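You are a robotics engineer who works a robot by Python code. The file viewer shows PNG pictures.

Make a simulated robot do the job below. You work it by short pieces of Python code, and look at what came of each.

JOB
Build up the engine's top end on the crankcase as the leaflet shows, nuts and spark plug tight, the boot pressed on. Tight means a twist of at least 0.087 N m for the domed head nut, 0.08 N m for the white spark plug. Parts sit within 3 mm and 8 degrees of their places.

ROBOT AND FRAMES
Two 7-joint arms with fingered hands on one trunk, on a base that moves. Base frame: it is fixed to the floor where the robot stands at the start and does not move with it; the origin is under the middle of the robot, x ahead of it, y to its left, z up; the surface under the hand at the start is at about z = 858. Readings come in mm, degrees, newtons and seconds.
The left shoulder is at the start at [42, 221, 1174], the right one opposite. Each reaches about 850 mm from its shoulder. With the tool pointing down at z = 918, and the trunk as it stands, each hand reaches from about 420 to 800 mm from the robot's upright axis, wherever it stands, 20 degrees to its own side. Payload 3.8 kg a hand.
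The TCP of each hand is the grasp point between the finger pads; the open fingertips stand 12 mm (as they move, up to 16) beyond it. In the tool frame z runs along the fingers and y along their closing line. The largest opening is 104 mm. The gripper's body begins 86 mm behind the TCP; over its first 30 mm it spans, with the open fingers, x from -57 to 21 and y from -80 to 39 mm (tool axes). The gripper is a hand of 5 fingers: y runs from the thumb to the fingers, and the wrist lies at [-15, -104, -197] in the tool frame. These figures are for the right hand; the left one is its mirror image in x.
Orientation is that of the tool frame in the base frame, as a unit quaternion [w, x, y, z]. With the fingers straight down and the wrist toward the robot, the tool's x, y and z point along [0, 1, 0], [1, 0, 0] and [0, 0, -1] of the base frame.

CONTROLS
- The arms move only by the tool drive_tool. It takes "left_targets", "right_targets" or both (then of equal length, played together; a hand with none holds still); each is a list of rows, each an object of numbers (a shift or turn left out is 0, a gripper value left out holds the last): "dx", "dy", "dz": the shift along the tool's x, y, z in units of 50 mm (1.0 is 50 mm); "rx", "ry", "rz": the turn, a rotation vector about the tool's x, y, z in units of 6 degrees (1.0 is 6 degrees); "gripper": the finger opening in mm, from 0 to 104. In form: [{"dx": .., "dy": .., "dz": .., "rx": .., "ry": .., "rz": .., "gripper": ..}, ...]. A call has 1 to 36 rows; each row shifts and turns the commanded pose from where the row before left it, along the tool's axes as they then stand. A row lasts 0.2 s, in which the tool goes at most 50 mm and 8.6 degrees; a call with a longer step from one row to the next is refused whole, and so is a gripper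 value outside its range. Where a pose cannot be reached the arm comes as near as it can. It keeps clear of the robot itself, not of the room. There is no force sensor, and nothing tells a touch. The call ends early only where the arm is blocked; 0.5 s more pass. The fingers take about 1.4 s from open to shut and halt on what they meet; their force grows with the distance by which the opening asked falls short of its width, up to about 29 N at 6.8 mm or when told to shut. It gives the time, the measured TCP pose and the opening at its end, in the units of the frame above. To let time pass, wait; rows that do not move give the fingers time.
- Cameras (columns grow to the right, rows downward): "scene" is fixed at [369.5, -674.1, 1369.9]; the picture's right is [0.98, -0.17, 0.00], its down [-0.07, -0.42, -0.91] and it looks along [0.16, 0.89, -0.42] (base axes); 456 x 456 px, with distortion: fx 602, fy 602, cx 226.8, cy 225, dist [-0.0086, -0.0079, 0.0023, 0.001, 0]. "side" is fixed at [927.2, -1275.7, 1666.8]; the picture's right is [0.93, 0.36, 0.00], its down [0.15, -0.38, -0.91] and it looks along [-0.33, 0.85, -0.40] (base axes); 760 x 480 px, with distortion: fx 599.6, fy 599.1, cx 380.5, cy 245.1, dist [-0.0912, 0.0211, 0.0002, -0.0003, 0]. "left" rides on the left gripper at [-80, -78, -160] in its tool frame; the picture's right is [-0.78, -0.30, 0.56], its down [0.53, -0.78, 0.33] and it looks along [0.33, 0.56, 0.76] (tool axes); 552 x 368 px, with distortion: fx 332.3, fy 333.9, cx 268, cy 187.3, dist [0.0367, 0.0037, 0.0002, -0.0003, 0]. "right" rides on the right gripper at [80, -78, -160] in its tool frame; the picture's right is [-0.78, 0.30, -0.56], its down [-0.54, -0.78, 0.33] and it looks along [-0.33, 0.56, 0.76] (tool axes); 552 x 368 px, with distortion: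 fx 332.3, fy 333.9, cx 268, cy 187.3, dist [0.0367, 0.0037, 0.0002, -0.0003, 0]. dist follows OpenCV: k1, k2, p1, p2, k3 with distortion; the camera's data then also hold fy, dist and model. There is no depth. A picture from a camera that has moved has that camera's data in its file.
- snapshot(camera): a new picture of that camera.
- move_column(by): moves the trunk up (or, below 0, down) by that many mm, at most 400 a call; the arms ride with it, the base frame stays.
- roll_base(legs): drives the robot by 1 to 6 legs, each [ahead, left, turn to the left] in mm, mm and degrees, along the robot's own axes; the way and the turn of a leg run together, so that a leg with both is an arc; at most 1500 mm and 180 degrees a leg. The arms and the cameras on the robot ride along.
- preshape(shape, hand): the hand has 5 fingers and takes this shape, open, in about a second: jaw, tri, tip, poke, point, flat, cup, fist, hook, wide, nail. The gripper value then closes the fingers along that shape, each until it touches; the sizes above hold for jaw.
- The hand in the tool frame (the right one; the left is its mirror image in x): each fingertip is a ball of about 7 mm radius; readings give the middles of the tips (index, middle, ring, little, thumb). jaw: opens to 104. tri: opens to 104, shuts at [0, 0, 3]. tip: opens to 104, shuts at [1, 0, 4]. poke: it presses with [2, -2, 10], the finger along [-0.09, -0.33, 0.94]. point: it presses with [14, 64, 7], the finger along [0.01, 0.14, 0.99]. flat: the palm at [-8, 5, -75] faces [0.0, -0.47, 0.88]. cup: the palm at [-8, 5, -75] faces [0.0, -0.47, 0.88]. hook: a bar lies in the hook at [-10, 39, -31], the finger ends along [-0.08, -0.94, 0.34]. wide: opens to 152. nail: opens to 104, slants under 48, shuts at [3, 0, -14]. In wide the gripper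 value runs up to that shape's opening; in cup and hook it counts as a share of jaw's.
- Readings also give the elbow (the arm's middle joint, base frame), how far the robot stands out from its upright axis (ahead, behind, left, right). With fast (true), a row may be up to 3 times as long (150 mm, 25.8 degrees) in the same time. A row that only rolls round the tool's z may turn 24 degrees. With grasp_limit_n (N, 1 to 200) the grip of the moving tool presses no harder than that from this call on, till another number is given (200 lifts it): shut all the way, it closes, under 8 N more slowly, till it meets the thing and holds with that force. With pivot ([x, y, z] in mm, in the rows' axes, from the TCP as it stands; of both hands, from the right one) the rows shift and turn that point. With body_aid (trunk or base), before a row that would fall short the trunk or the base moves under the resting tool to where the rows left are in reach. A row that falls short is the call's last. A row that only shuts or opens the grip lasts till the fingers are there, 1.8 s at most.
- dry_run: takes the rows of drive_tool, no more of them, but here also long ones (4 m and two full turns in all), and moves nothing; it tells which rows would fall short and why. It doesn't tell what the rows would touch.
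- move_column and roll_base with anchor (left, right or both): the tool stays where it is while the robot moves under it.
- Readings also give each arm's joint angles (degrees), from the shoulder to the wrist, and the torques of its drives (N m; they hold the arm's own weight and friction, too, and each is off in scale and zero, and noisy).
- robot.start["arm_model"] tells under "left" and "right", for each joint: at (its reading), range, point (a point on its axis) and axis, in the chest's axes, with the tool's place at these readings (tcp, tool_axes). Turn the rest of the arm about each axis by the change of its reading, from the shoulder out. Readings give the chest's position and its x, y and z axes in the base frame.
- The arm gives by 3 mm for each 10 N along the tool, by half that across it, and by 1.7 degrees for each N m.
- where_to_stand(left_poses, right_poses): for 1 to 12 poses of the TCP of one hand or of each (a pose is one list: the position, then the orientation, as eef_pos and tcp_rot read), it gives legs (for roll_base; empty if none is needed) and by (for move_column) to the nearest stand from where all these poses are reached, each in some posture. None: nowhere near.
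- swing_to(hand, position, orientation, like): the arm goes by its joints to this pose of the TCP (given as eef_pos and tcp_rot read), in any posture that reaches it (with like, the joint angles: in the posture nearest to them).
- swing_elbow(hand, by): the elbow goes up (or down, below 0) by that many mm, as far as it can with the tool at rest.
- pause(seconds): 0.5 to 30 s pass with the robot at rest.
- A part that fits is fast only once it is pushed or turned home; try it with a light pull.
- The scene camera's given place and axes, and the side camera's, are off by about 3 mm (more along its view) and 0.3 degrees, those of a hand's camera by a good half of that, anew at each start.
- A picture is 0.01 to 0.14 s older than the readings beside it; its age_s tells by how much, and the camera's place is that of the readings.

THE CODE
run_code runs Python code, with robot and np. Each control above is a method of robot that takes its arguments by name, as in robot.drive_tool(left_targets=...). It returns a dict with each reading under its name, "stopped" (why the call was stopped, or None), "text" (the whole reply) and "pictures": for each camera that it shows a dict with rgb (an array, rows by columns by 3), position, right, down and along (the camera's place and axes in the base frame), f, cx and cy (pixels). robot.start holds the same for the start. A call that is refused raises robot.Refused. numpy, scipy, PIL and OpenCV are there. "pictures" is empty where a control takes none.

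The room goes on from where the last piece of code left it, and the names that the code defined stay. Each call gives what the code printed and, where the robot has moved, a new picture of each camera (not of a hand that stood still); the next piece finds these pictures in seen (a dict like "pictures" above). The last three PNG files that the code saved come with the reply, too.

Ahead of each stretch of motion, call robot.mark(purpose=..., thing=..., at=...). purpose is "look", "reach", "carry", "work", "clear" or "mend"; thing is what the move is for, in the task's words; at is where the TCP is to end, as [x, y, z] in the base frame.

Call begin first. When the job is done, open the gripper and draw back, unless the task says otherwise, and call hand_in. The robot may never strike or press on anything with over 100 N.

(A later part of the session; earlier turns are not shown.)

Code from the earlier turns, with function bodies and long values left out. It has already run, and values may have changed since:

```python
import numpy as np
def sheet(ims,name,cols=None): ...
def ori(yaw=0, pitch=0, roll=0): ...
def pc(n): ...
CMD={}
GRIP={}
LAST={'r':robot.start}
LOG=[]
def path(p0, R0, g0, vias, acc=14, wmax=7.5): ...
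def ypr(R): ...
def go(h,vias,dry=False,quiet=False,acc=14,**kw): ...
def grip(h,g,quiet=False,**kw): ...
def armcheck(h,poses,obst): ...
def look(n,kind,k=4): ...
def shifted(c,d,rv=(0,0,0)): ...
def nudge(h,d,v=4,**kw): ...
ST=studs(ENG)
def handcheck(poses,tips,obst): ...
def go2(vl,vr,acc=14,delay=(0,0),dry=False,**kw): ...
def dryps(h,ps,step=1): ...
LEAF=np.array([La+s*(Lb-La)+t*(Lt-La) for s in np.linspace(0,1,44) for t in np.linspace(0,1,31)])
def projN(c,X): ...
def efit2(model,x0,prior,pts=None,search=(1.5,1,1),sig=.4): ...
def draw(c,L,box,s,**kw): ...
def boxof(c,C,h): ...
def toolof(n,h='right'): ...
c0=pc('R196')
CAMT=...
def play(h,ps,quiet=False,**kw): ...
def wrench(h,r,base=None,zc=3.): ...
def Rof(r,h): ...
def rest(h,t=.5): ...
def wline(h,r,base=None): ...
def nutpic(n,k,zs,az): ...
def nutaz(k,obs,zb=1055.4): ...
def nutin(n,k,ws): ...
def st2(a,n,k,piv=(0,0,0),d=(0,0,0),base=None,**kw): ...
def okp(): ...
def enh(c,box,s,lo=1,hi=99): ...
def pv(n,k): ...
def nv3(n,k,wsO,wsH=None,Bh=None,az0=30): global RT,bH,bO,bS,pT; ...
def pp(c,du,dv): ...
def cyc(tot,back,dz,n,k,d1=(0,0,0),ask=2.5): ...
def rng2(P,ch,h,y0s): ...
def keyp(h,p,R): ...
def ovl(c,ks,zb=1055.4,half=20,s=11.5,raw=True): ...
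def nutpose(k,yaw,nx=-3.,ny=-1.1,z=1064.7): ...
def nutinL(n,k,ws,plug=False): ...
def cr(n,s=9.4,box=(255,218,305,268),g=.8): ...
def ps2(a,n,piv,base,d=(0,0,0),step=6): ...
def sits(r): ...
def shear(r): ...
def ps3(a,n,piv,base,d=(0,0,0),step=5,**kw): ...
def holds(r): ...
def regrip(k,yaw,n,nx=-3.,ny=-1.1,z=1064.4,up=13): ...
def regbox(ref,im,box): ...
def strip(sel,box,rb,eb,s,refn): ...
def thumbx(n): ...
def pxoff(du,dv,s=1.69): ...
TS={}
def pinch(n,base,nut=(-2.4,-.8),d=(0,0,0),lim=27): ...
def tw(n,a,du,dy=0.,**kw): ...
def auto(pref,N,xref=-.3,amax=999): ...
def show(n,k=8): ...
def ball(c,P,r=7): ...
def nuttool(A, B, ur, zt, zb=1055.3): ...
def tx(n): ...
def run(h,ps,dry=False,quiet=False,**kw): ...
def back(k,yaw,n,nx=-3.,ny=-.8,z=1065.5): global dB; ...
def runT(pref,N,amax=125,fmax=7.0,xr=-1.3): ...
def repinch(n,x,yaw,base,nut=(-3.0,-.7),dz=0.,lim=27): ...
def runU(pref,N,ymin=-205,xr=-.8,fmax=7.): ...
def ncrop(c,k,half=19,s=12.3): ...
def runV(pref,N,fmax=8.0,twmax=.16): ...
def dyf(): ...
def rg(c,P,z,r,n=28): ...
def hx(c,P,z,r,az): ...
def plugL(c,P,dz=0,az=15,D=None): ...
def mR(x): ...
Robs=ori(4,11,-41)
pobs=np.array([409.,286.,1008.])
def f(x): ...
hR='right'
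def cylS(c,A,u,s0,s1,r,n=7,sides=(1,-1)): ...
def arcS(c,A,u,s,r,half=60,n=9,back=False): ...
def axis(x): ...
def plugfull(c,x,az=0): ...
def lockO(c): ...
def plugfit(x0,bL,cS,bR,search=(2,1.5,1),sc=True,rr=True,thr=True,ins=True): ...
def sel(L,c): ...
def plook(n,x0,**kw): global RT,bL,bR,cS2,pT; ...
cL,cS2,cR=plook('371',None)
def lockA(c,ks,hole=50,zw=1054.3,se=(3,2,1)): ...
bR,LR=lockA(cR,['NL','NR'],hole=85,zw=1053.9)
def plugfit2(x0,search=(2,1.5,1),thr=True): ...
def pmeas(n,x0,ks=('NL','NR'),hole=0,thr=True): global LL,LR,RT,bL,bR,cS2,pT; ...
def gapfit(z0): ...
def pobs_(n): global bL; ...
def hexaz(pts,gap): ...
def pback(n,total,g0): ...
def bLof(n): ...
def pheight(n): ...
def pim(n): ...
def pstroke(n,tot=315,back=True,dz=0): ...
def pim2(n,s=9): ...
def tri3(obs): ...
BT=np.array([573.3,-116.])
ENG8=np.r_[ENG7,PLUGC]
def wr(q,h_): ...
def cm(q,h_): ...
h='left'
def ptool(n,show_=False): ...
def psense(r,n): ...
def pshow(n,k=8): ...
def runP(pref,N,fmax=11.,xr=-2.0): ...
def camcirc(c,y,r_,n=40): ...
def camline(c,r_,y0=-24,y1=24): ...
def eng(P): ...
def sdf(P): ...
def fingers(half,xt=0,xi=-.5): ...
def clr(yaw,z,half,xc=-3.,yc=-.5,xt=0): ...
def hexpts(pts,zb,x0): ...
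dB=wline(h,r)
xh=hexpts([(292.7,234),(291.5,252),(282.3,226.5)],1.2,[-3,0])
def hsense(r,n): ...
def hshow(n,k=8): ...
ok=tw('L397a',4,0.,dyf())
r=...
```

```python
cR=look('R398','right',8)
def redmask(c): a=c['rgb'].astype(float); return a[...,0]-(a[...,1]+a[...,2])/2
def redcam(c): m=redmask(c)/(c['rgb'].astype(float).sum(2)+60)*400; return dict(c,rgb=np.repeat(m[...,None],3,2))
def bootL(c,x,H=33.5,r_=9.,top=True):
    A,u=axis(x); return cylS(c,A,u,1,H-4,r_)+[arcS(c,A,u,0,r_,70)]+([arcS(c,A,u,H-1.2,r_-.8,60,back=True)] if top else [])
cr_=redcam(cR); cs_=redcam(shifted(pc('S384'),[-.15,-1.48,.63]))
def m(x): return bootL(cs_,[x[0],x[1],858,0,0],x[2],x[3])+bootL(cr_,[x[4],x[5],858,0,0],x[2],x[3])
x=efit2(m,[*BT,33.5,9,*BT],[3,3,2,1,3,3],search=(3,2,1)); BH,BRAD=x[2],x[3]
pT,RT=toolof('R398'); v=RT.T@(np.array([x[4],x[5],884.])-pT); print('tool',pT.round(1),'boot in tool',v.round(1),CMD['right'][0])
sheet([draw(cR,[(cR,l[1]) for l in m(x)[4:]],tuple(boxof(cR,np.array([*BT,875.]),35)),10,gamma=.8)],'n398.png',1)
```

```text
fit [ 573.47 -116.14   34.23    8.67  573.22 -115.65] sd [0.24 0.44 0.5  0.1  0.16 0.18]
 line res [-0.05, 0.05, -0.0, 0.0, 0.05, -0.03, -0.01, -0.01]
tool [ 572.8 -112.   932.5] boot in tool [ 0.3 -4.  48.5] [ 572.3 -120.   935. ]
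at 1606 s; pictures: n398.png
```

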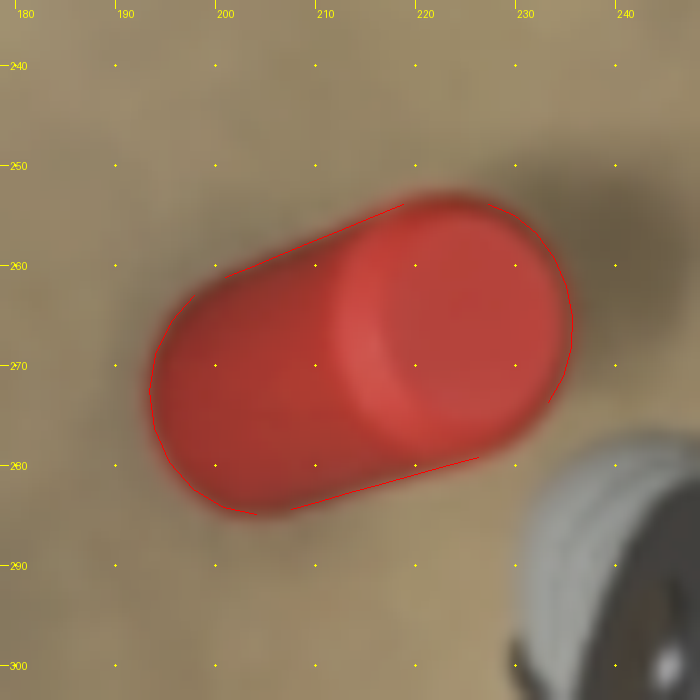

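```python
pL,RL=CMD['left']; pR,RR=CMD['right']; pb=pR+RR@[v[0],v[1]-1.2,0]; pb[2]=889.5
vl=[dict(p=pL+[0,0,14],R=ori(43,0),g=17,v=6),dict(p=pL+[0,0,52],R=ori(43,0),g=17,v=14),dict(p=np.array([425,235,1108.]),R=ori(30,3,-12),g=24,v=25),dict(p=np.array([405,282,1070.]),R=ori(13,8,-30),g=24,v=25),dict(p=pobs,R=Robs,g=24,v=22)]
vr=[dict(p=pb+[0,0,25],R=RR,g=32,v=10),dict(p=pb,R=RR,g=30,v=7)]
P=go2(vl,vr,delay=(0,9),dry=True); print(handcheck(P['left'][7:],LAST['r']['left_fingertips'],ENG8),[np.round(q[0]-pL,1).tolist() for q in P['left'][:8]])
```

```text
15 every row is in reach
left fingertips at the last pose, as now bent (base frame): [[425.0, 286.0, 1009.0], [396.0, 329.0, 1041.0], [394.0, 347.0, 1035.0], [390.0, 358.0, 1031.0], [393.0, 285.0, 1003.0]]
right fingertips at the last pose, as now bent (base frame): [[562.0, -95.0, 884.0], [579.0, -93.0, 884.0], [598.0, -122.0, 943.0], [609.0, -122.0, 950.0], [577.0, -143.0, 884.0]]
(np.float64(32.2), 0, 14, array([ 432.,  209., 1070.])) [[0.0, 0.0, 5.9], [0.0, 0.0, 11.9], [0.0, 0.0, 21.3], [-0.0, 0.1, 35.2], [-1.1, 3.2, 46.1], [-4.9, 14.6, 53.9], [-12.7, 37.7, 57.2], [-19.9, 58.3, 56.8]]
at 1606 s; pictures: scene, side
```

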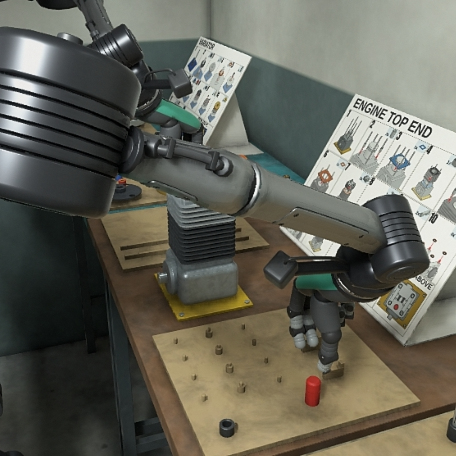

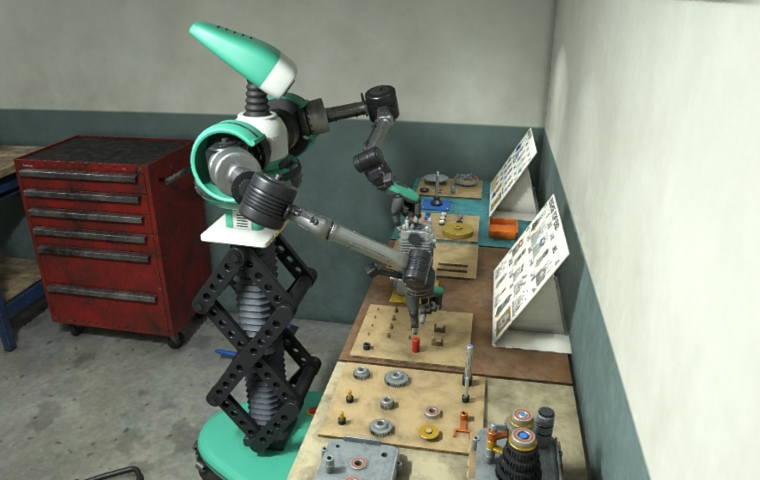

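```python
robot.mark(purpose='reach',thing='red boot',at=[float(v_) for v_ in pb])
r=go2(vl,vr,delay=(0,9)); cR=look('R399','right',8); cL=look('L399','left',8)
cr_=redcam(cR)
def m(x): A,u=axis([x[0],x[1],858,0,0]); return cylS(cr_,A,u,1,18,BRAD)+[arcS(cr_,A,u,0,BRAD,70),arcS(cr_,A,u,BH-1.2,BRAD-.8,60,back=True)]
x=efit2(m,[573.3,-115.7],[3,3],search=(3,2,1)); pT,RT=toolof('R399'); v=RT.T@(np.array([x[0],x[1],884.])-pT); print('tool',pT.round(1),'boot in tool',v.round(1))
bL=bLof('399'); print('plug gap',pheight('399'))
sheet([draw(cR,[(cR,l[1]) for l in m(x)],(205,200,300,290),8,gamma=.8),draw(bL,[],(380,50,500,175),6,gamma=.8)],'n399.png',2)
```

```text
left t 1609.6 cmd [ 409.  286. 1008.] read-cmd [-2.6  1.9  2.4] rot [-0.26  0.11  0.05] ypr [  4.1  -10.87 -41.25] w 24.6 stop None
   q [87.6, 81.7, -115.4, 130.8, 19.7, -11.0, 101.0] tq [7.5, 0.71, 5.44, 1.67, -0.18, 0.48, -0.03] chest [18.9, 83.7, 1275.9]
   tips [[0.3, 19.2, 3.5], [9.8, -4.5, -47.2], [24.7, -7.2, -55.8], [36.0, -8.0, -62.0], [0.3, -19.8, 3.8]]
right t 1609.6 cmd [ 572.66 -125.23  889.5 ] read-cmd [-1.76  8.33 -1.2 ] rot [ 0.48 -0.32  0.45] ypr [97.45 -0.43 -0.37] w 29.7 stop None
   q [89.6, 54.2, -121.5, 69.7, -33.8, 55.6, 80.8] tq [13.35, -0.63, 4.76, -1.54, 0.62, 0.1, -0.09] chest [18.9, 83.7, 1275.9]
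   tips [[8.0, 22.6, 4.6], [-8.5, 21.7, 3.7], [-25.3, -7.6, -55.7], [-36.1, -8.1, -62.6], [0.1, -22.8, 2.8]]
fit [ 574.32 -114.76] sd [0.12 0.13]
 line res [-0.0, -0.01, 0.06, 0.05]
tool [ 572.9 -116.3  888.7] boot in tool [-1.6  1.3  4.7]
plug gap 1.0500000000000718
at 1610 s; pictures: scene, right, left, side, n399.png
```

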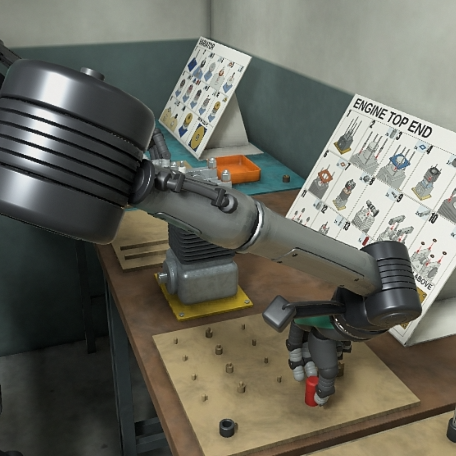

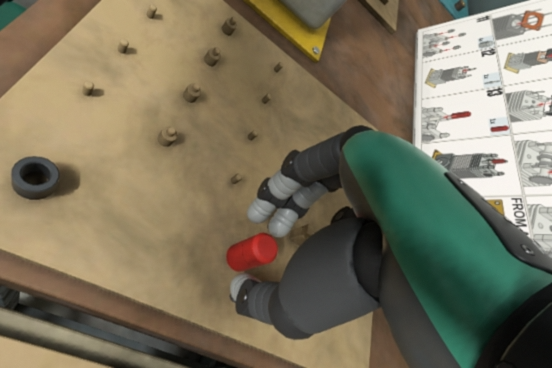

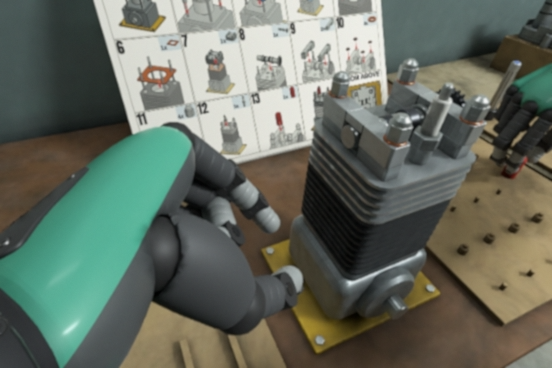

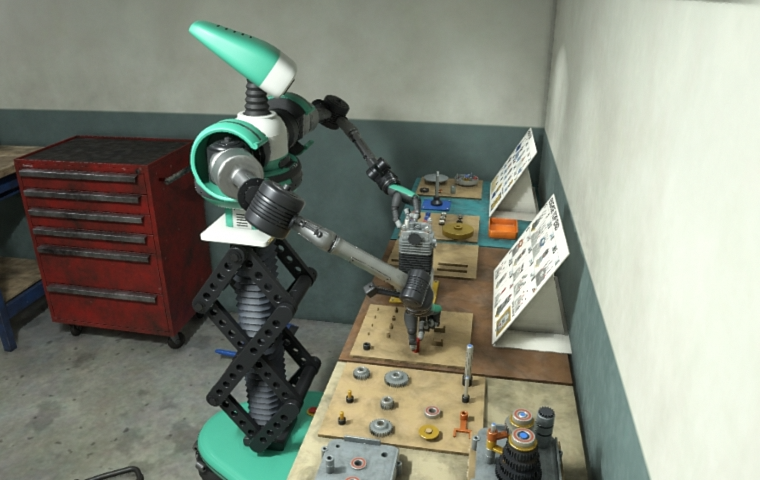

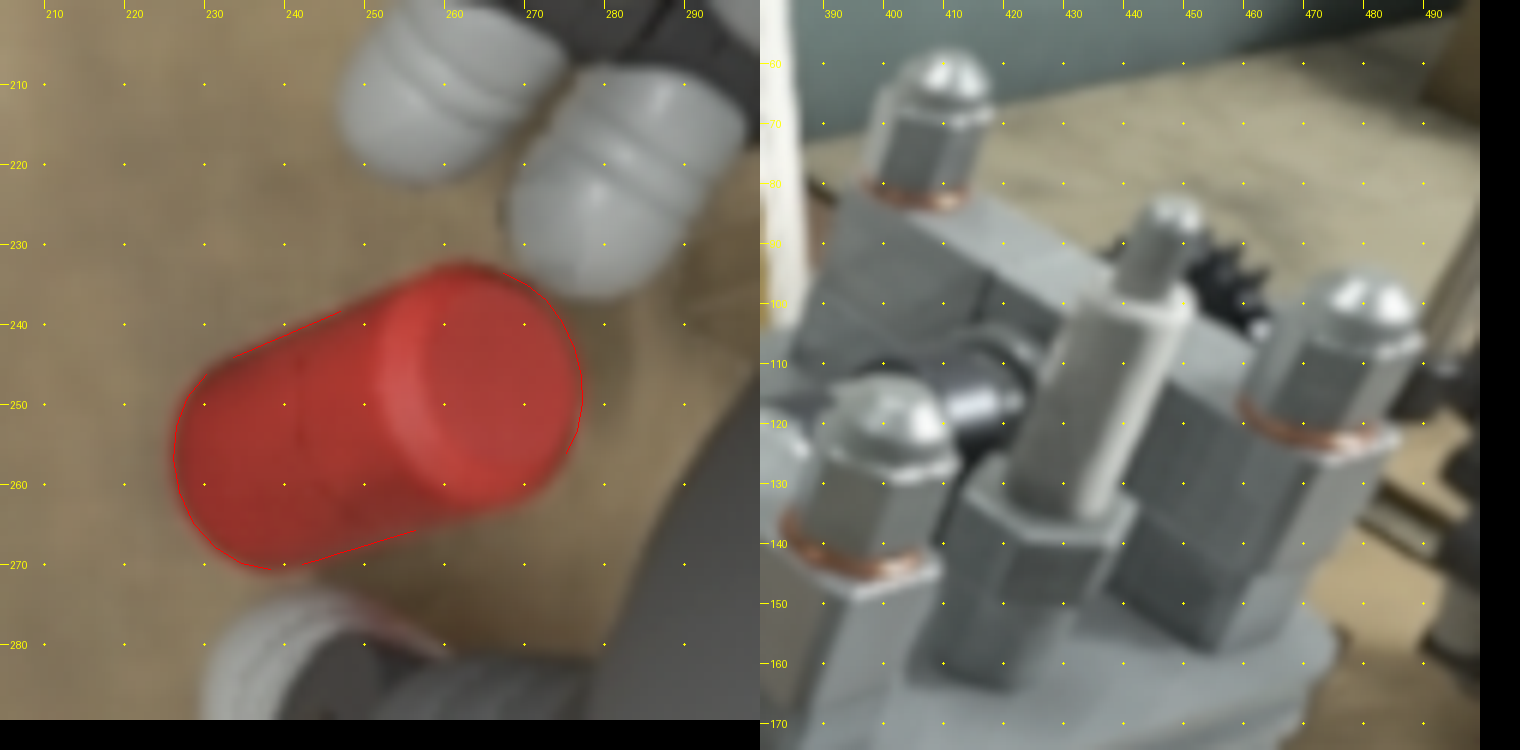

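```python
p,R=CMD[hR]; p1=p+R@[v[0]+.3,v[1]-1.6,1.5]
r=play(hR,[(p1,R,24),(p1,R,10)],quiet=True,grasp_limit_n=9); wline(hR,r); cR=look('R400a','right',4); im0=draw(cR,[],(205,200,300,290),7,gamma=.8)
t=r['right_fingertips']
if t[4][1]<-10 and min(t[0][1],t[1][1])>8:
    robot.mark(purpose='carry',thing='red boot',at=[float(ST['PH'][0]),float(ST['PH'][1]),1082.])
    r=play(hR,[(p1+[0,0,z],R,10) for z in(2,6,12,20,29,36,40)],quiet=True); wline(hR,r)
cR=look('R400','right',6); cS=shifted(look('S400','scene',8),[-.15,-1.48,.63])
sheet([im0,draw(cR,[],(205,200,300,290),7,gamma=.8),draw(cS,[],tuple(boxof(cS,np.array([*BT,900.]),32)),10,gamma=.8)],'n400.png',3)
```

```text
1611.2 yaw 97 w 14.1 F [ 0.3 -0.4 -0.6] Mxy [-0. -0.] twist -0.027 [9.4, 13.4, 4.0] [-8.0, 12.7, 2.9] [1.1, -13.0, 1.4] z 886.1
1612.9 yaw 97 w 14.3 F [ 0.2 -0.6 -1.3] Mxy [-0.  0.] twist -0.035 [7.5, 13.4, 3.6] [-8.2, 13.3, 2.9] [-1.0, -12.9, 2.2] z 925.0
at 1613 s; pictures: scene, right, side, n400.png
```

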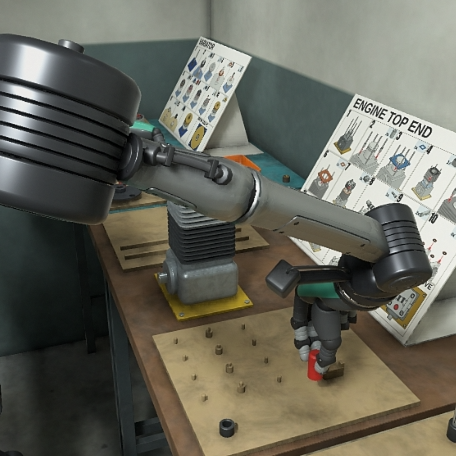

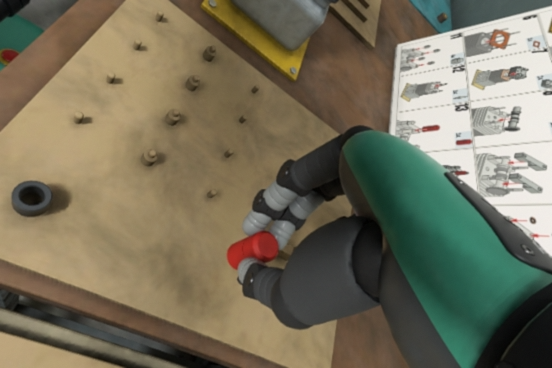

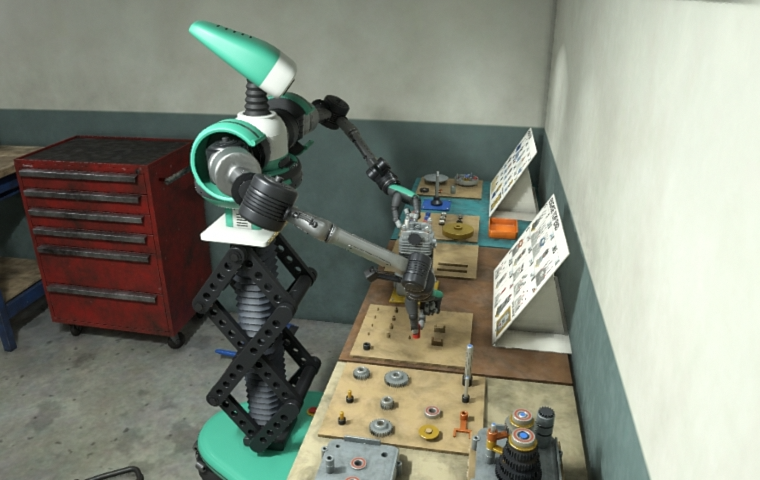

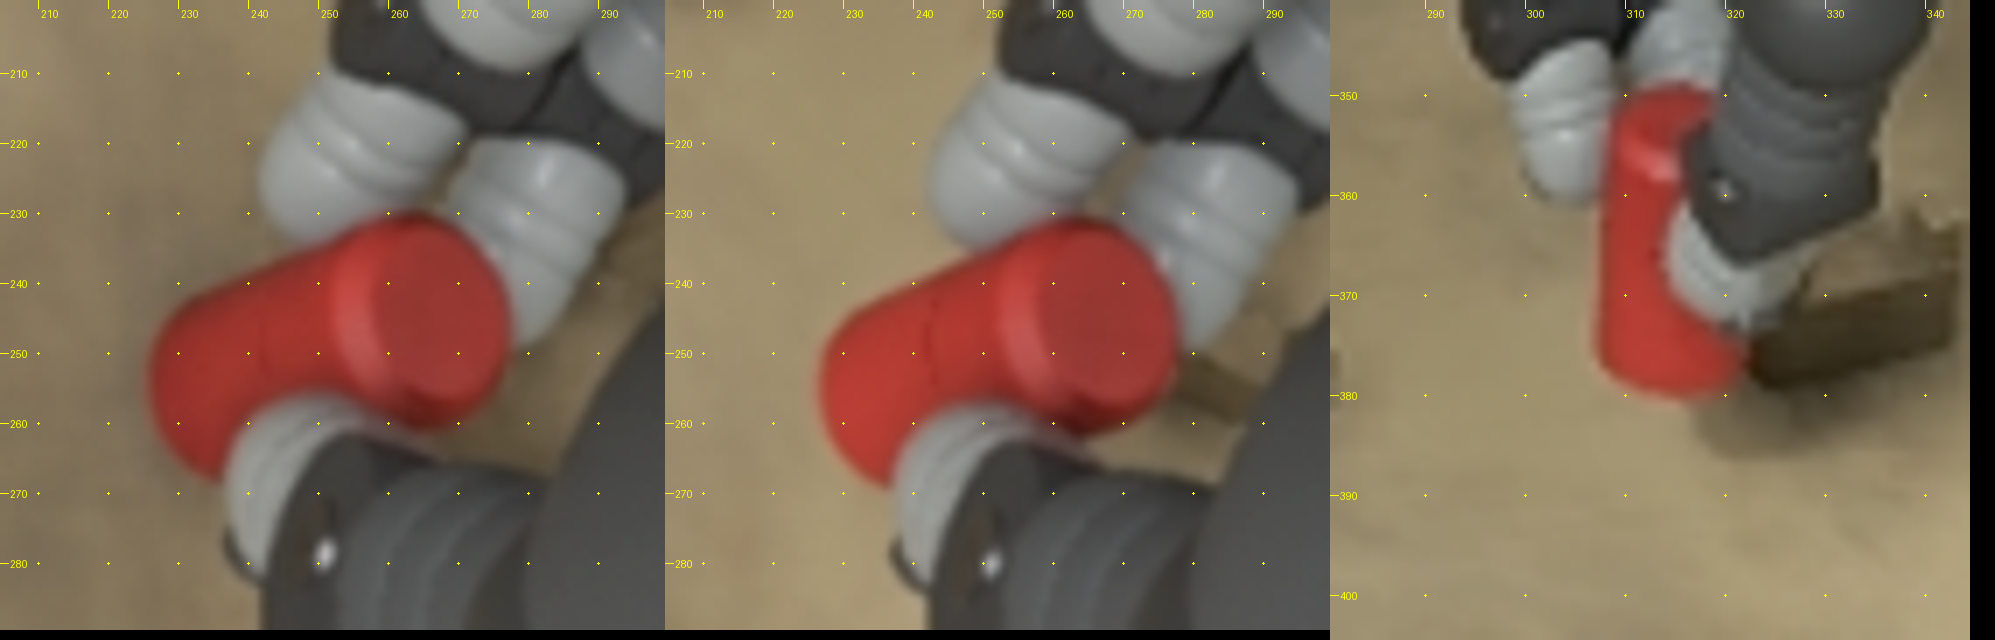

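```python
p,R=CMD[hR]; ph=np.array([*ST['PH'],1116.])-R@[-.3,2.,0]-[-2.3,4.2,1.]
vias=[dict(p=np.array([555,-90,1020.]),R=R,g=10,v=28),dict(p=np.array([490,60,1128.]),R=R,g=10,v=30),dict(p=ph+[3,-15,8],R=R,g=10,v=18),dict(p=ph,R=R,g=10,v=8)]
ps=path(p,R,10,vias,9); print(len(ps),dryps(hR,ps)[:60])
tipP=np.array([q[0]+q[1]@[0,2,29]+[-2,4,0] for q in ps]); print('bottom clearance',np.sqrt(((tipP[:,None]-ENG8[None,::2])**2).sum(-1)).min(1).round(0)[-9:]); armcheck(hR,ps,np.r_[ENG8,LEAF])
r=play(hR,ps,quiet=True); wline(hR,r)
def bmeas(n,x0,show_=True,ks=('NR',),smax=14):
    global bL,bR,cS2
    cL,cS2,cR=plook(n,None); bL=bLof(n); bR,LR=lockA(cR,ks,hole=0,zw=1053.9); rl,rr,rs=redcam(bL),redcam(bR),redcam(cS2)
    def m(x):
        A,u=axis(x); return cylS(rl,A,u,1,smax,BRAD)+[arcS(rl,A,u,0,BRAD,70)]+cylS(rr,A,u,1,20,BRAD,sides=(-1,))+[arcS(rr,A,u,0,BRAD,60),arcS(rr,A,u,BH-1.2,BRAD-.8,60,back=True)]+cylS(rs,A,u,1,12,BRAD)+[arcS(rs,A,u,0,BRAD,50)]
    x=efit2(m,x0,[4,4,4,3,3],search=(5,2,1)); A,u=axis(x); print('bottom',(A-[*ST['PH'],0]).round(1),'top',(A+BH*u-[*ST['PH'],0]).round(1),'tilt',x[3:].round(1))
    L=m(x); M=A+[0,0,3]
    sheet([draw(bL,[(bL,l[1]) for l in L[:3]]+plugfull(bL,[*ST['PH'],1025.3,0,0])[8:10],tuple(boxof(bL,M,50)),6.5,gamma=.8),draw(bR,LR+[(bR,l[1]) for l in L[3:6]],(185,205,295,315),6,gamma=.8),draw(cS2,[(cS2,l[1]) for l in L[6:]],tuple(boxof(cS2,M,24)),13,gamma=.8)],'n%s.png'%n,3); return x
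xb=bmeas('401',[*ST['PH'],1087.5,0,0],ks=('NR','NL'))
```

```text
20 every row is in reach
right fingertips at the last pose, as 
bottom clearance [70. 59. 48. 37. 27. 25. 16. 10.  6.]
{'fore': 210, 'wrist': 145, 'cam': 195, 'upper': 407} q [ 122.   36. -119.  105.  -47.   43.  143.] e 0.1
1617.4 yaw 97 w 13.5 F [-0.2  0.7  0.5] Mxy [-0.  0.] twist -0.052 [7.5, 13.4, 3.6] [-8.2, 13.3, 2.9] [0.4, -14.7, 2.8] z 1113.9
fit [-0.27 -0.98 -0.68 -0.03  0.01  0.01] sd [0.59 0.64 1.04 0.12 0.12 0.11]
 line res [-0.07, 0.12]
fit [ 448.54  174.69 1088.23   -4.3    -5.23] sd [0.18 0.21 0.15 0.72 0.68]
 line res [0.01, 0.26, 0.07, -0.16, -0.73, 0.21, 0.31, -0.08, 0.35]
bottom [   1.3    0.1 1088.2] top [  -1.3   -3.  1122.2] tilt [-4.3 -5.2]
at 1617 s; pictures: scene, right, side, n401.png
```

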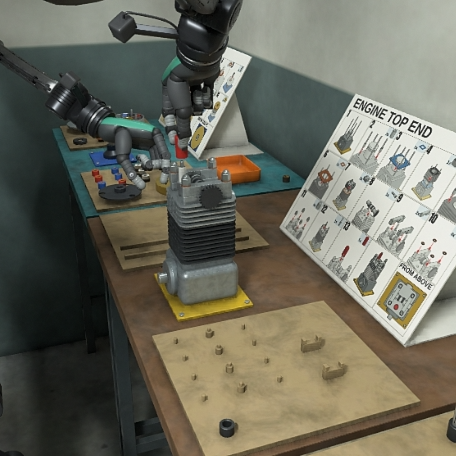

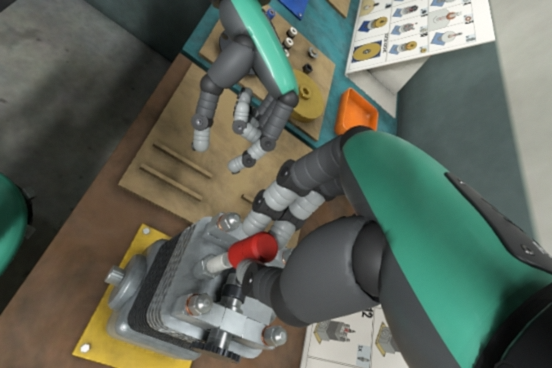

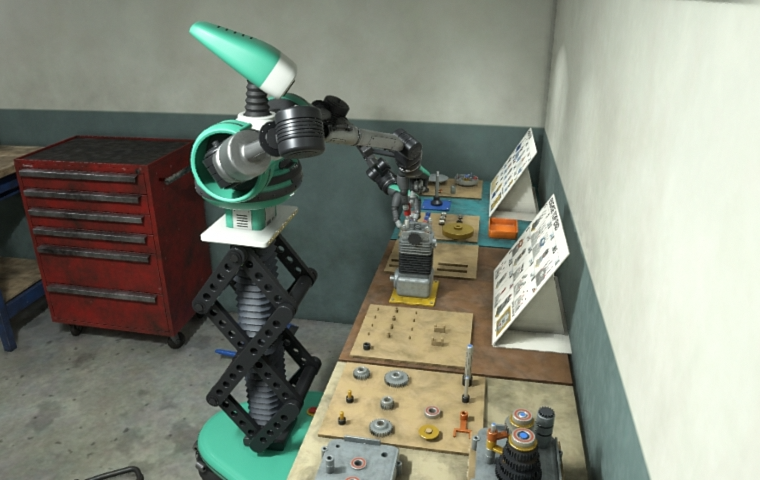

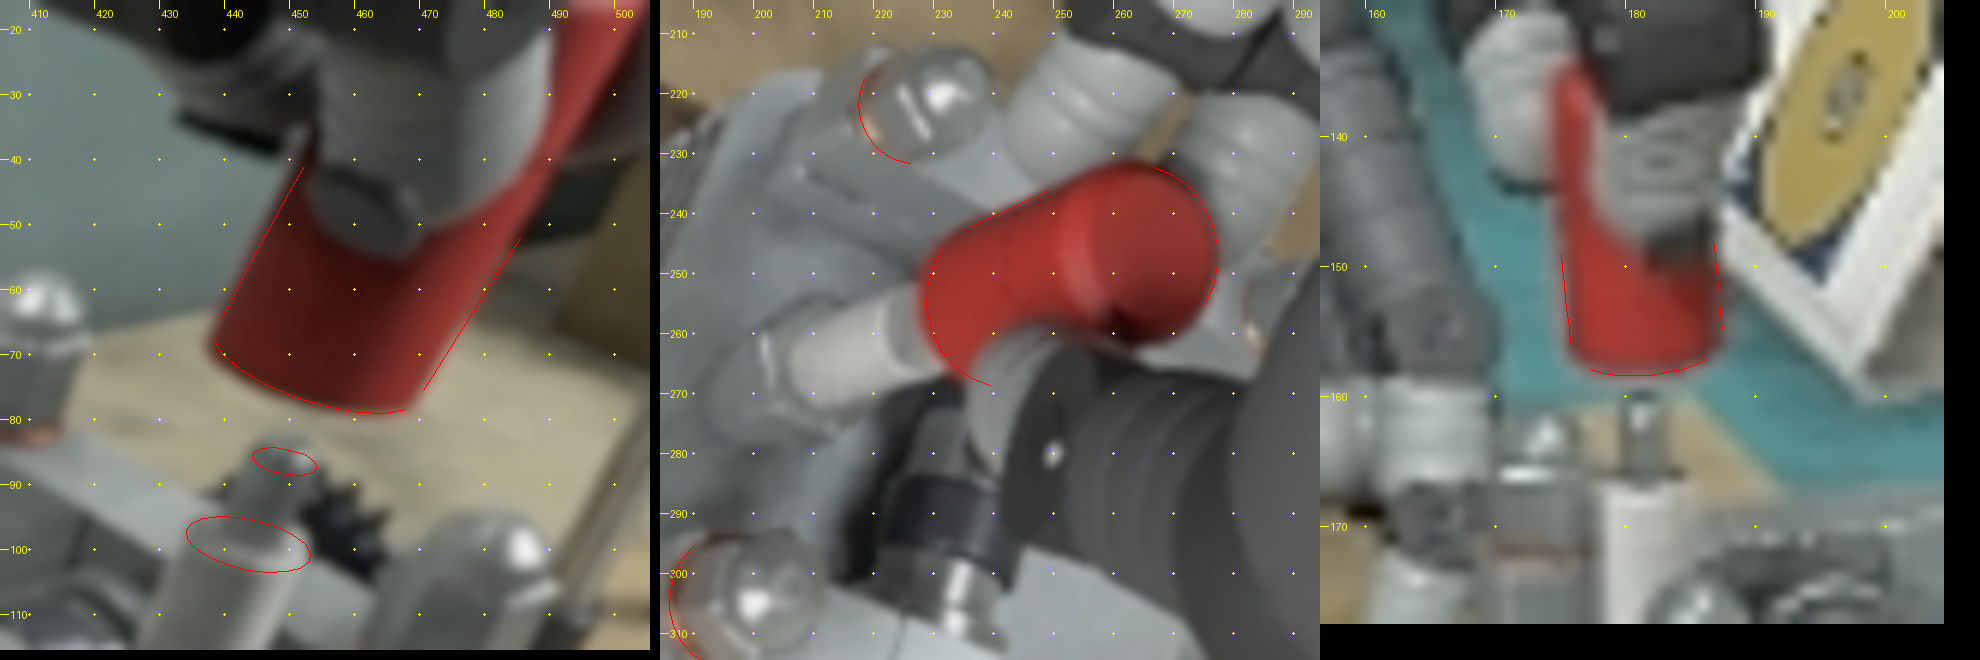

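```python
rl,rr,rs=redcam(bL),redcam(bR),redcam(cS2)
def m1(x):
    A,u=axis(x); return cylS(rl,A,u,1,16,x[5],sides=(1,))+cylS(rl,A,u,1,16,x[5],sides=(-1,))+[arcS(rl,A,u,0,x[5],70)]+cylS(rs,A,u,2,11,x[5],sides=(1,))+cylS(rs,A,u,2,11,x[5],sides=(-1,))+[arcS(rs,A,u,0,x[5],50)]
def m1b(x):
    A,u=axis(x); L=m1(x); e=[l for l in cylS(rl,A,u,16,30,x[5]) if projN(rl,l[1])[:,0].mean()>480]; e2=[l for l in cylS(rs,A,u,12,30,x[5]) if projN(rs,l[1])[:,0].mean()<178]; return L+e+e2
x=efit2(m1b,[*xb,8.8],[4,4,4,6,6,.5],search=(1.5,1,1)); A,u=axis(x); print('bottom',(A-[*ST['PH'],0]).round(1),'tilt',x[3:5].round(1)); xb2=x
def toolfit(n):
    c=dict(c0,**{k:CAMT[k] for k in('position','right','down','along')}); c['rgb']=pc(n)['rgb']; c=redcam(c)
    def m(x):
        u=np.array([np.tan(np.radians(x[3])),np.tan(np.radians(x[4])),-1]); u/=np.linalg.norm(u); A=np.array(x[:3]); s=[l for l in cylS(c,A,u,1,24,BRAD) if projN(c,l[1])[:,1].mean()<250]
        return s+[arcS(c,A,u,0,BRAD,55),arcS(c,A,u,BH-1.2,BRAD-.8,100,14,back=True)]
    return efit2(m,[-.3,2,28.5,0,0],[3,3,1,8,8],search=(3,1.5,1))
for n in('R400a','R400','R401'): toolfit(n)
pT,RT=toolof('R401'); print(pT+bR['position']-pc('R401')['position'],ypr(RT))
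L=m1b(xb2)
sheet([draw(bL,[(bL,l[1]) for l in L if l[0] is rl],(425,10,510,115),8,gamma=.8),draw(cS2,[(cS2,l[1]) for l in L if l[0] is rs],(165,128,197,172),19,gamma=.8)],'n401b.png',2)
```

```text
fit [ 448.29  175.14 1088.33   -3.28   -6.6     8.63] sd [0.31 0.4  0.17 1.2  1.52 0.11]
 line res [-0.18, 0.03, -0.11, 0.16, -0.15, 0.28, -0.13, -0.23]
bottom [   1.     0.6 1088.3] tilt [-3.3 -6.6]
fit [ 0.13  1.51 28.37 -0.24 -0.37] sd [0.38 0.43 0.97 0.82 0.83]
 line res [0.02, 0.01, -0.15]
fit [-0.78  1.23 28.44  0.74 -0.25] sd [0.38 0.43 0.96 0.81 0.82]
 line res [0.0, -0.0, -0.08]
fit [-1.55  1.85 28.58  2.77 -2.1 ] sd [0.4  0.47 0.97 0.79 0.83]
 line res [-0.15, -0.05, -0.09]
[ 447.35  172.64 1114.55] [97.47 -0.79 -0.31]
at 1617 s; pictures: n401b.png
```

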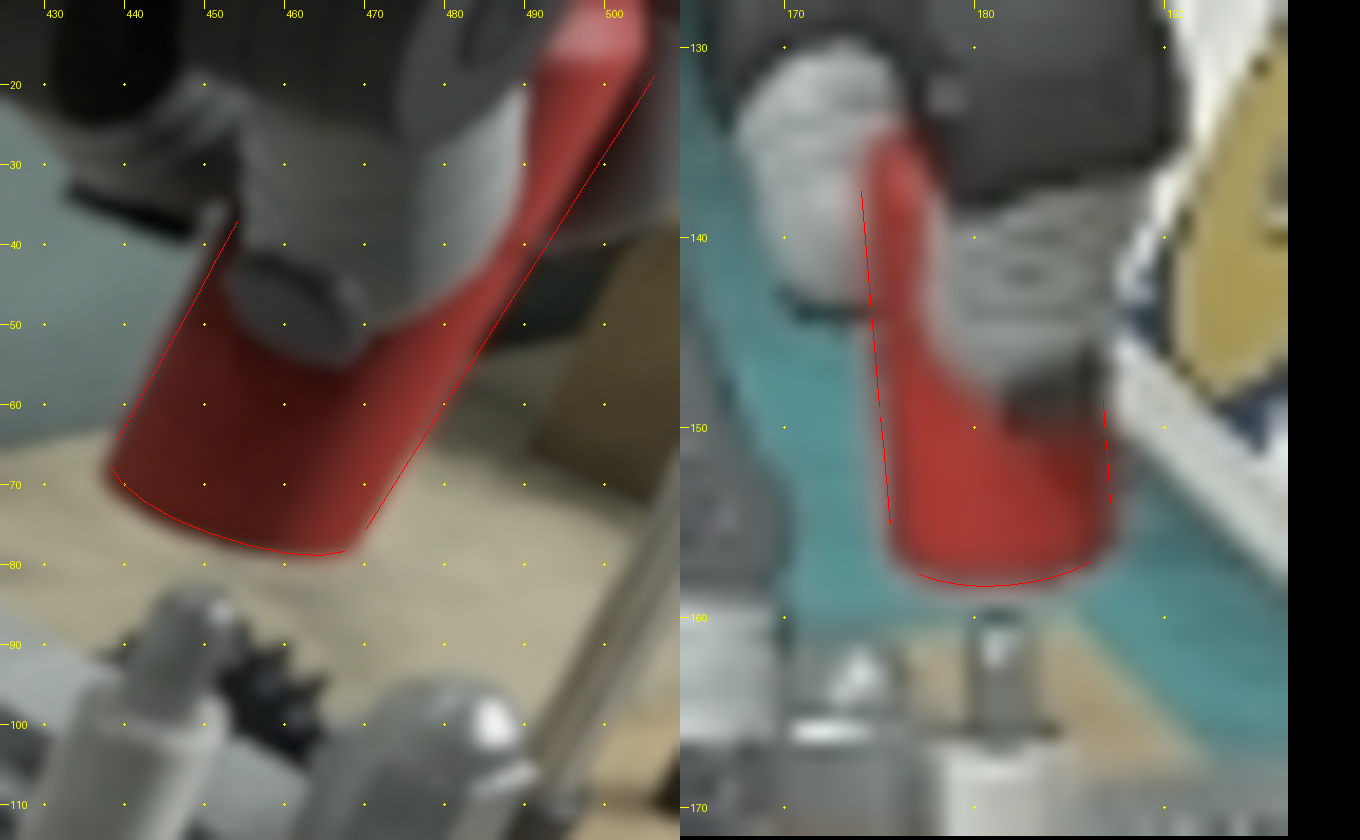

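```python
import inspect
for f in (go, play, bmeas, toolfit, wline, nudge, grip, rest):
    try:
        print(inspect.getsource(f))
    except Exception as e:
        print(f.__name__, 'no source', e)
print(CMD['right'], GRIP)
```

```text
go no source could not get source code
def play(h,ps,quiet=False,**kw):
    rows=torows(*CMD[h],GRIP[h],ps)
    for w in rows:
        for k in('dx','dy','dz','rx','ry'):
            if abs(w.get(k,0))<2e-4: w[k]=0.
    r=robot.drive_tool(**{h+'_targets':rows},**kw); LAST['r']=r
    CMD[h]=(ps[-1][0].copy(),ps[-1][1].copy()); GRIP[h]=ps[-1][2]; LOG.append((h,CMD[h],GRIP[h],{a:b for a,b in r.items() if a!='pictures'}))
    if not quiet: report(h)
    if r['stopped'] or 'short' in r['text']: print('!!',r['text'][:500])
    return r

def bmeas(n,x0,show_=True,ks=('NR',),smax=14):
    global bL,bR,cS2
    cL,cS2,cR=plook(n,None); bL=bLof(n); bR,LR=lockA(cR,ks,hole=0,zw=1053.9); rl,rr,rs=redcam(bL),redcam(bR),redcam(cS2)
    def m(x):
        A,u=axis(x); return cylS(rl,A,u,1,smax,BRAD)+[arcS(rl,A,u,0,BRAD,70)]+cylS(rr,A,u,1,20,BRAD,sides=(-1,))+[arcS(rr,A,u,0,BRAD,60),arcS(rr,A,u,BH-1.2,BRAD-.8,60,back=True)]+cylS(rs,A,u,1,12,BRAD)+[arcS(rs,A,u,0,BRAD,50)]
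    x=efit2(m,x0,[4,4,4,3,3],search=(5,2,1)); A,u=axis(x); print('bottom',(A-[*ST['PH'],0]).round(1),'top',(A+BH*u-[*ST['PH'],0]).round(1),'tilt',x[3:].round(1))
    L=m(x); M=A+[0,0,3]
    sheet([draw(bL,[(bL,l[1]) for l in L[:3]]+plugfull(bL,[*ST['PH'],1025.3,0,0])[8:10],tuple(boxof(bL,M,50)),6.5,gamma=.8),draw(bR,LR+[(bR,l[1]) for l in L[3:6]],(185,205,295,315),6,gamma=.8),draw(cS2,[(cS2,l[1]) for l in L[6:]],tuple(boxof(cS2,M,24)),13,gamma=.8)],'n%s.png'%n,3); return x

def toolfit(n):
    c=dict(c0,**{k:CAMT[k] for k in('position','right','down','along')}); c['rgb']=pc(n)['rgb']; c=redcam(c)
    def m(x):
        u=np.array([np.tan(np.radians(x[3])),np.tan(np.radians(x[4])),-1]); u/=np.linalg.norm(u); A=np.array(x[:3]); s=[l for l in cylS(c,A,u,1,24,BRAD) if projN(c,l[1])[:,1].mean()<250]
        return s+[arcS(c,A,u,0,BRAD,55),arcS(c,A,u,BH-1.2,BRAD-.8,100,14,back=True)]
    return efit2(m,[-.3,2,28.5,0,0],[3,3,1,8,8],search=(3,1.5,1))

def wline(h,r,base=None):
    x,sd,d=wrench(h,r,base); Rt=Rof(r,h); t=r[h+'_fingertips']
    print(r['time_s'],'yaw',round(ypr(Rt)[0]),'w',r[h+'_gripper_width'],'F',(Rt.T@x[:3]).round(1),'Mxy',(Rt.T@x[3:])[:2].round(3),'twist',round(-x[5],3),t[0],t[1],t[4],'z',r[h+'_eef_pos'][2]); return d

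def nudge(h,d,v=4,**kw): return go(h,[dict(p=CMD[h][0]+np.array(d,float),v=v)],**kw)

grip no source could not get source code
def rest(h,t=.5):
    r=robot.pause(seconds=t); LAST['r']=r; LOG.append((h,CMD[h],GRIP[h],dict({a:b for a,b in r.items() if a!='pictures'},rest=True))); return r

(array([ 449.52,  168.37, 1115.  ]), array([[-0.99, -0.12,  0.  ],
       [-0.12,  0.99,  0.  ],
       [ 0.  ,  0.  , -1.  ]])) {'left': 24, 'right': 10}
at 1617 s; pictures: none, as the robot has not moved
```

```python
print(xb, xb2)
x=bmeas(402,list(xb2),ks=('NR','NL'))
print(x)
print(toolfit('R402'))
```

```text
[ 448.54  174.69 1088.23   -4.3    -5.23] [ 448.29  175.14 1088.33   -3.28   -6.6     8.63]
fit [-0.27 -0.96 -0.68 -0.03  0.01  0.02] sd [0.59 0.64 1.03 0.12 0.12 0.12]
 line res [-0.08, 0.12]
Traceback (most recent call last):
  File "code683", line 2, in <module>
    x=bmeas(402,list(xb2),ks=('NR','NL'))
  File "code680", line 12, in bmeas
    x=efit2(m,x0,[4,4,4,3,3],search=(5,2,1)); A,u=axis(x); print('bottom',(A-[*ST['PH'],0]).round(1),'top',(A+BH*u-[*ST['PH'],0]).round(1),'tilt',x[3:].round(1))
  File "code265", line 22, in efit2
    s_=least_squares(f,x,loss='soft_l1'); x=s_.x
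  File "code265", line 21, in f
    return np.concatenate(r+([pts(x)] if pts else [])+[(x-x0)/prior])
                                                       ~~~~~~^~~~~~
ValueError: operands could not be broadcast together with shapes (6,) (5,)
at 1617 s; pictures: none, as the robot has not moved
```

```python
x=bmeas(402,list(xb2[:5]),ks=('NR','NL'))
print(x)
print(toolfit('R402'))
```

```text
fit [-0.3  -1.09 -0.49 -0.03  0.01  0.  ] sd [0.59 0.65 1.01 0.12 0.12 0.11]
 line res [-0.04, 0.06]
fit [ 448.56  174.75 1088.23   -4.24   -5.39] sd [0.17 0.21 0.15 0.7  0.67]
 line res [0.05, 0.15, 0.04, -0.2, -0.78, 0.14, 0.33, -0.04, 0.33]
bottom [   1.3    0.2 1088.2] top [  -1.2   -3.  1122.2] tilt [-4.2 -5.4]
[ 448.56  174.75 1088.23   -4.24   -5.39]
fit [-1.53  1.83 28.59  2.69 -2.05] sd [0.4  0.48 0.97 0.79 0.84]
 line res [-0.15, -0.06, -0.09]
[-1.53  1.83 28.59  2.69 -2.05]
at 1617 s; pictures: n402.png
```

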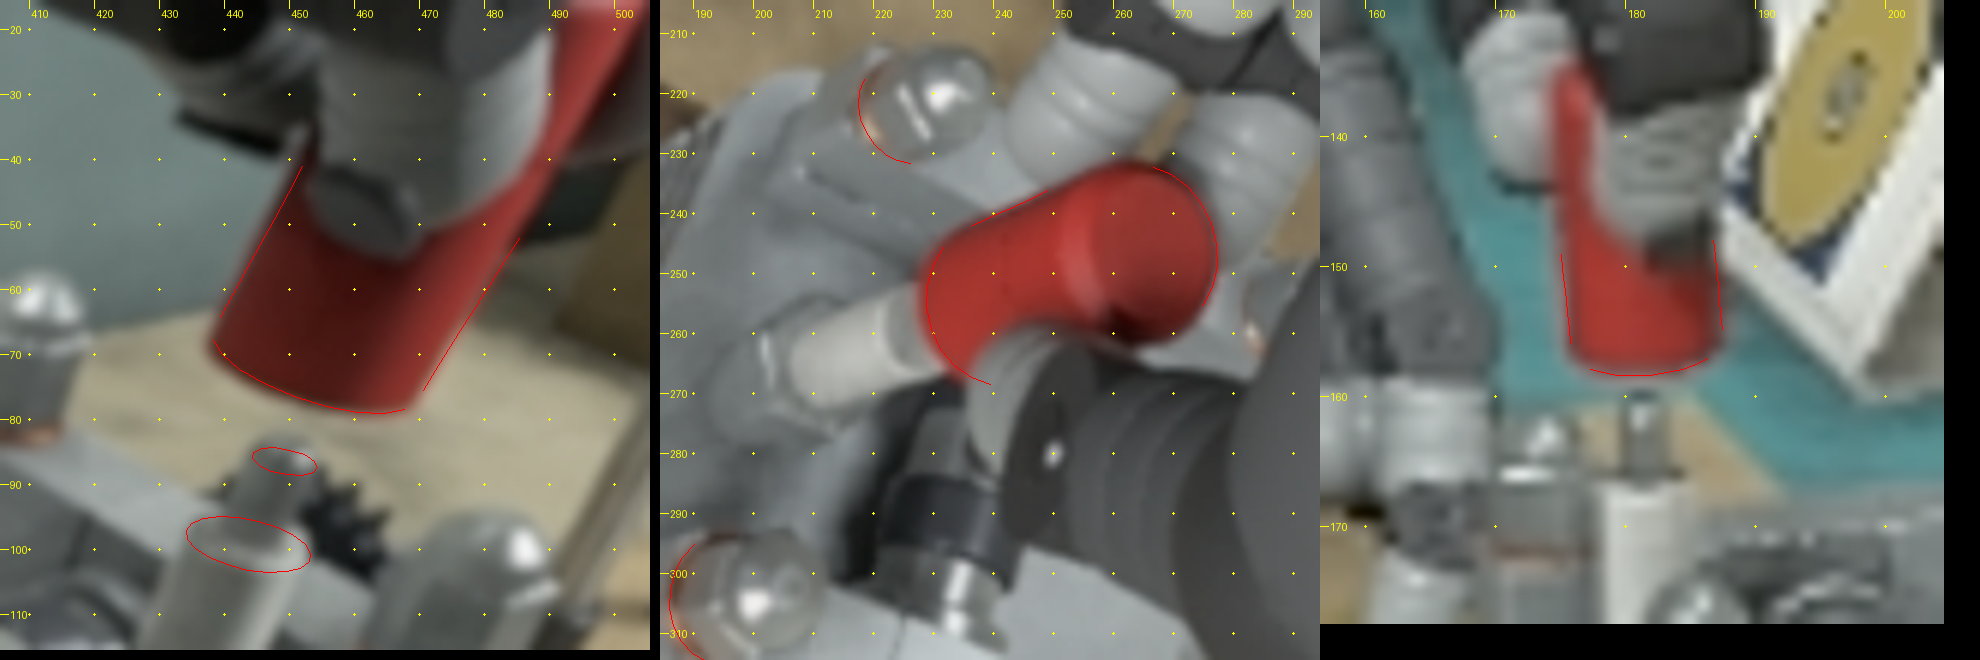

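```python
from scipy.spatial.transform import Rotation as _Ro
p0,R0=CMD[hR]
u=np.array([np.tan(np.radians(-3.6)),np.tan(np.radians(-4.3)),1.]); u/=np.linalg.norm(u)
ax_=np.cross(u,[0,0,1.]); Q=_Ro.from_rotvec(ax_/np.linalg.norm(ax_)*np.arcsin(np.linalg.norm(ax_))).as_matrix()
A=np.array([448.5,174.8,1088.2]); T=np.array([447.35,172.6,1114.5])
Tn=np.array([*ST['PH'],1088.2])+Q@(T-A)
d=Tn-T; print(d, ypr(Q@R0))
R1=Q@R0
p1=p0+d+[0,0,-3]; p2=p0+d+[0,0,-12]
r0=rest(hR); baseB=wline(hR,r0)
robot.mark(purpose='carry',thing='boot',at=[float(v) for v in (Tn+[0,0,-12])])
go(hR,[dict(p=p1,R=R1,v=2),dict(p=p2,R=R1,v=2.5)])
wline(hR,LAST['r'],baseB)
x=bmeas(403,[447.3,174.6,1076.2,-.6,-1],ks=('NR','NL'),smax=12)
```

```text
[0.42 1.77 0.11] [97.14  3.82  4.1 ]
1617.9 yaw 97 w 13.5 F [ 0.1 -0.8 -0.9] Mxy [-0. -0.] twist -0.001 [7.5, 13.4, 3.6] [-8.2, 13.3, 2.9] [0.4, -14.7, 2.8] z 1113.9
right t 1619.4 cmd [ 449.94  170.13 1103.11] read-cmd [-2.04  4.37  0.09] rot [ 0.42 -0.14  0.45] ypr [97.58  3.42  3.9 ] w 13.5 stop None
   q [121.1, 30.7, -119.6, 100.5, -43.1, 46.3, 142.1] tq [12.74, -1.79, 5.71, -3.62, 0.41, -0.56, -0.09] chest [17.8, 83.5, 1272.4]
   tips [[7.5, 13.4, 3.6], [-9.2, 11.7, 3.5], [-26.0, -5.0, -65.7], [-37.3, -4.7, -69.6], [0.4, -14.7, 2.8]]
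1619.4 yaw 98 w 13.5 F [-0.3  1.2  1.1] Mxy [0. 0.] twist 0.011 [7.5, 13.4, 3.6] [-9.2, 11.7, 3.5] [0.4, -14.7, 2.8] z 1103.2
fit [ 1.19 -1.32 -0.51 -0.03 -0.01  0.  ] sd [0.56 0.61 0.99 0.12 0.12 0.11]
 line res [-0.1, 0.12]
fit [ 447.35  174.24 1075.75    0.37    0.21] sd [0.16 0.19 0.2  0.69 0.66]
 line res [0.52, -0.16, 0.08, -0.16, -0.02, 0.04, 0.34, -0.18, -0.08]
bottom [   0.1   -0.3 1075.7] top [   0.3   -0.2 1110. ] tilt [0.4 0.2]
at 1619 s; pictures: scene, right, side, n403.png
```

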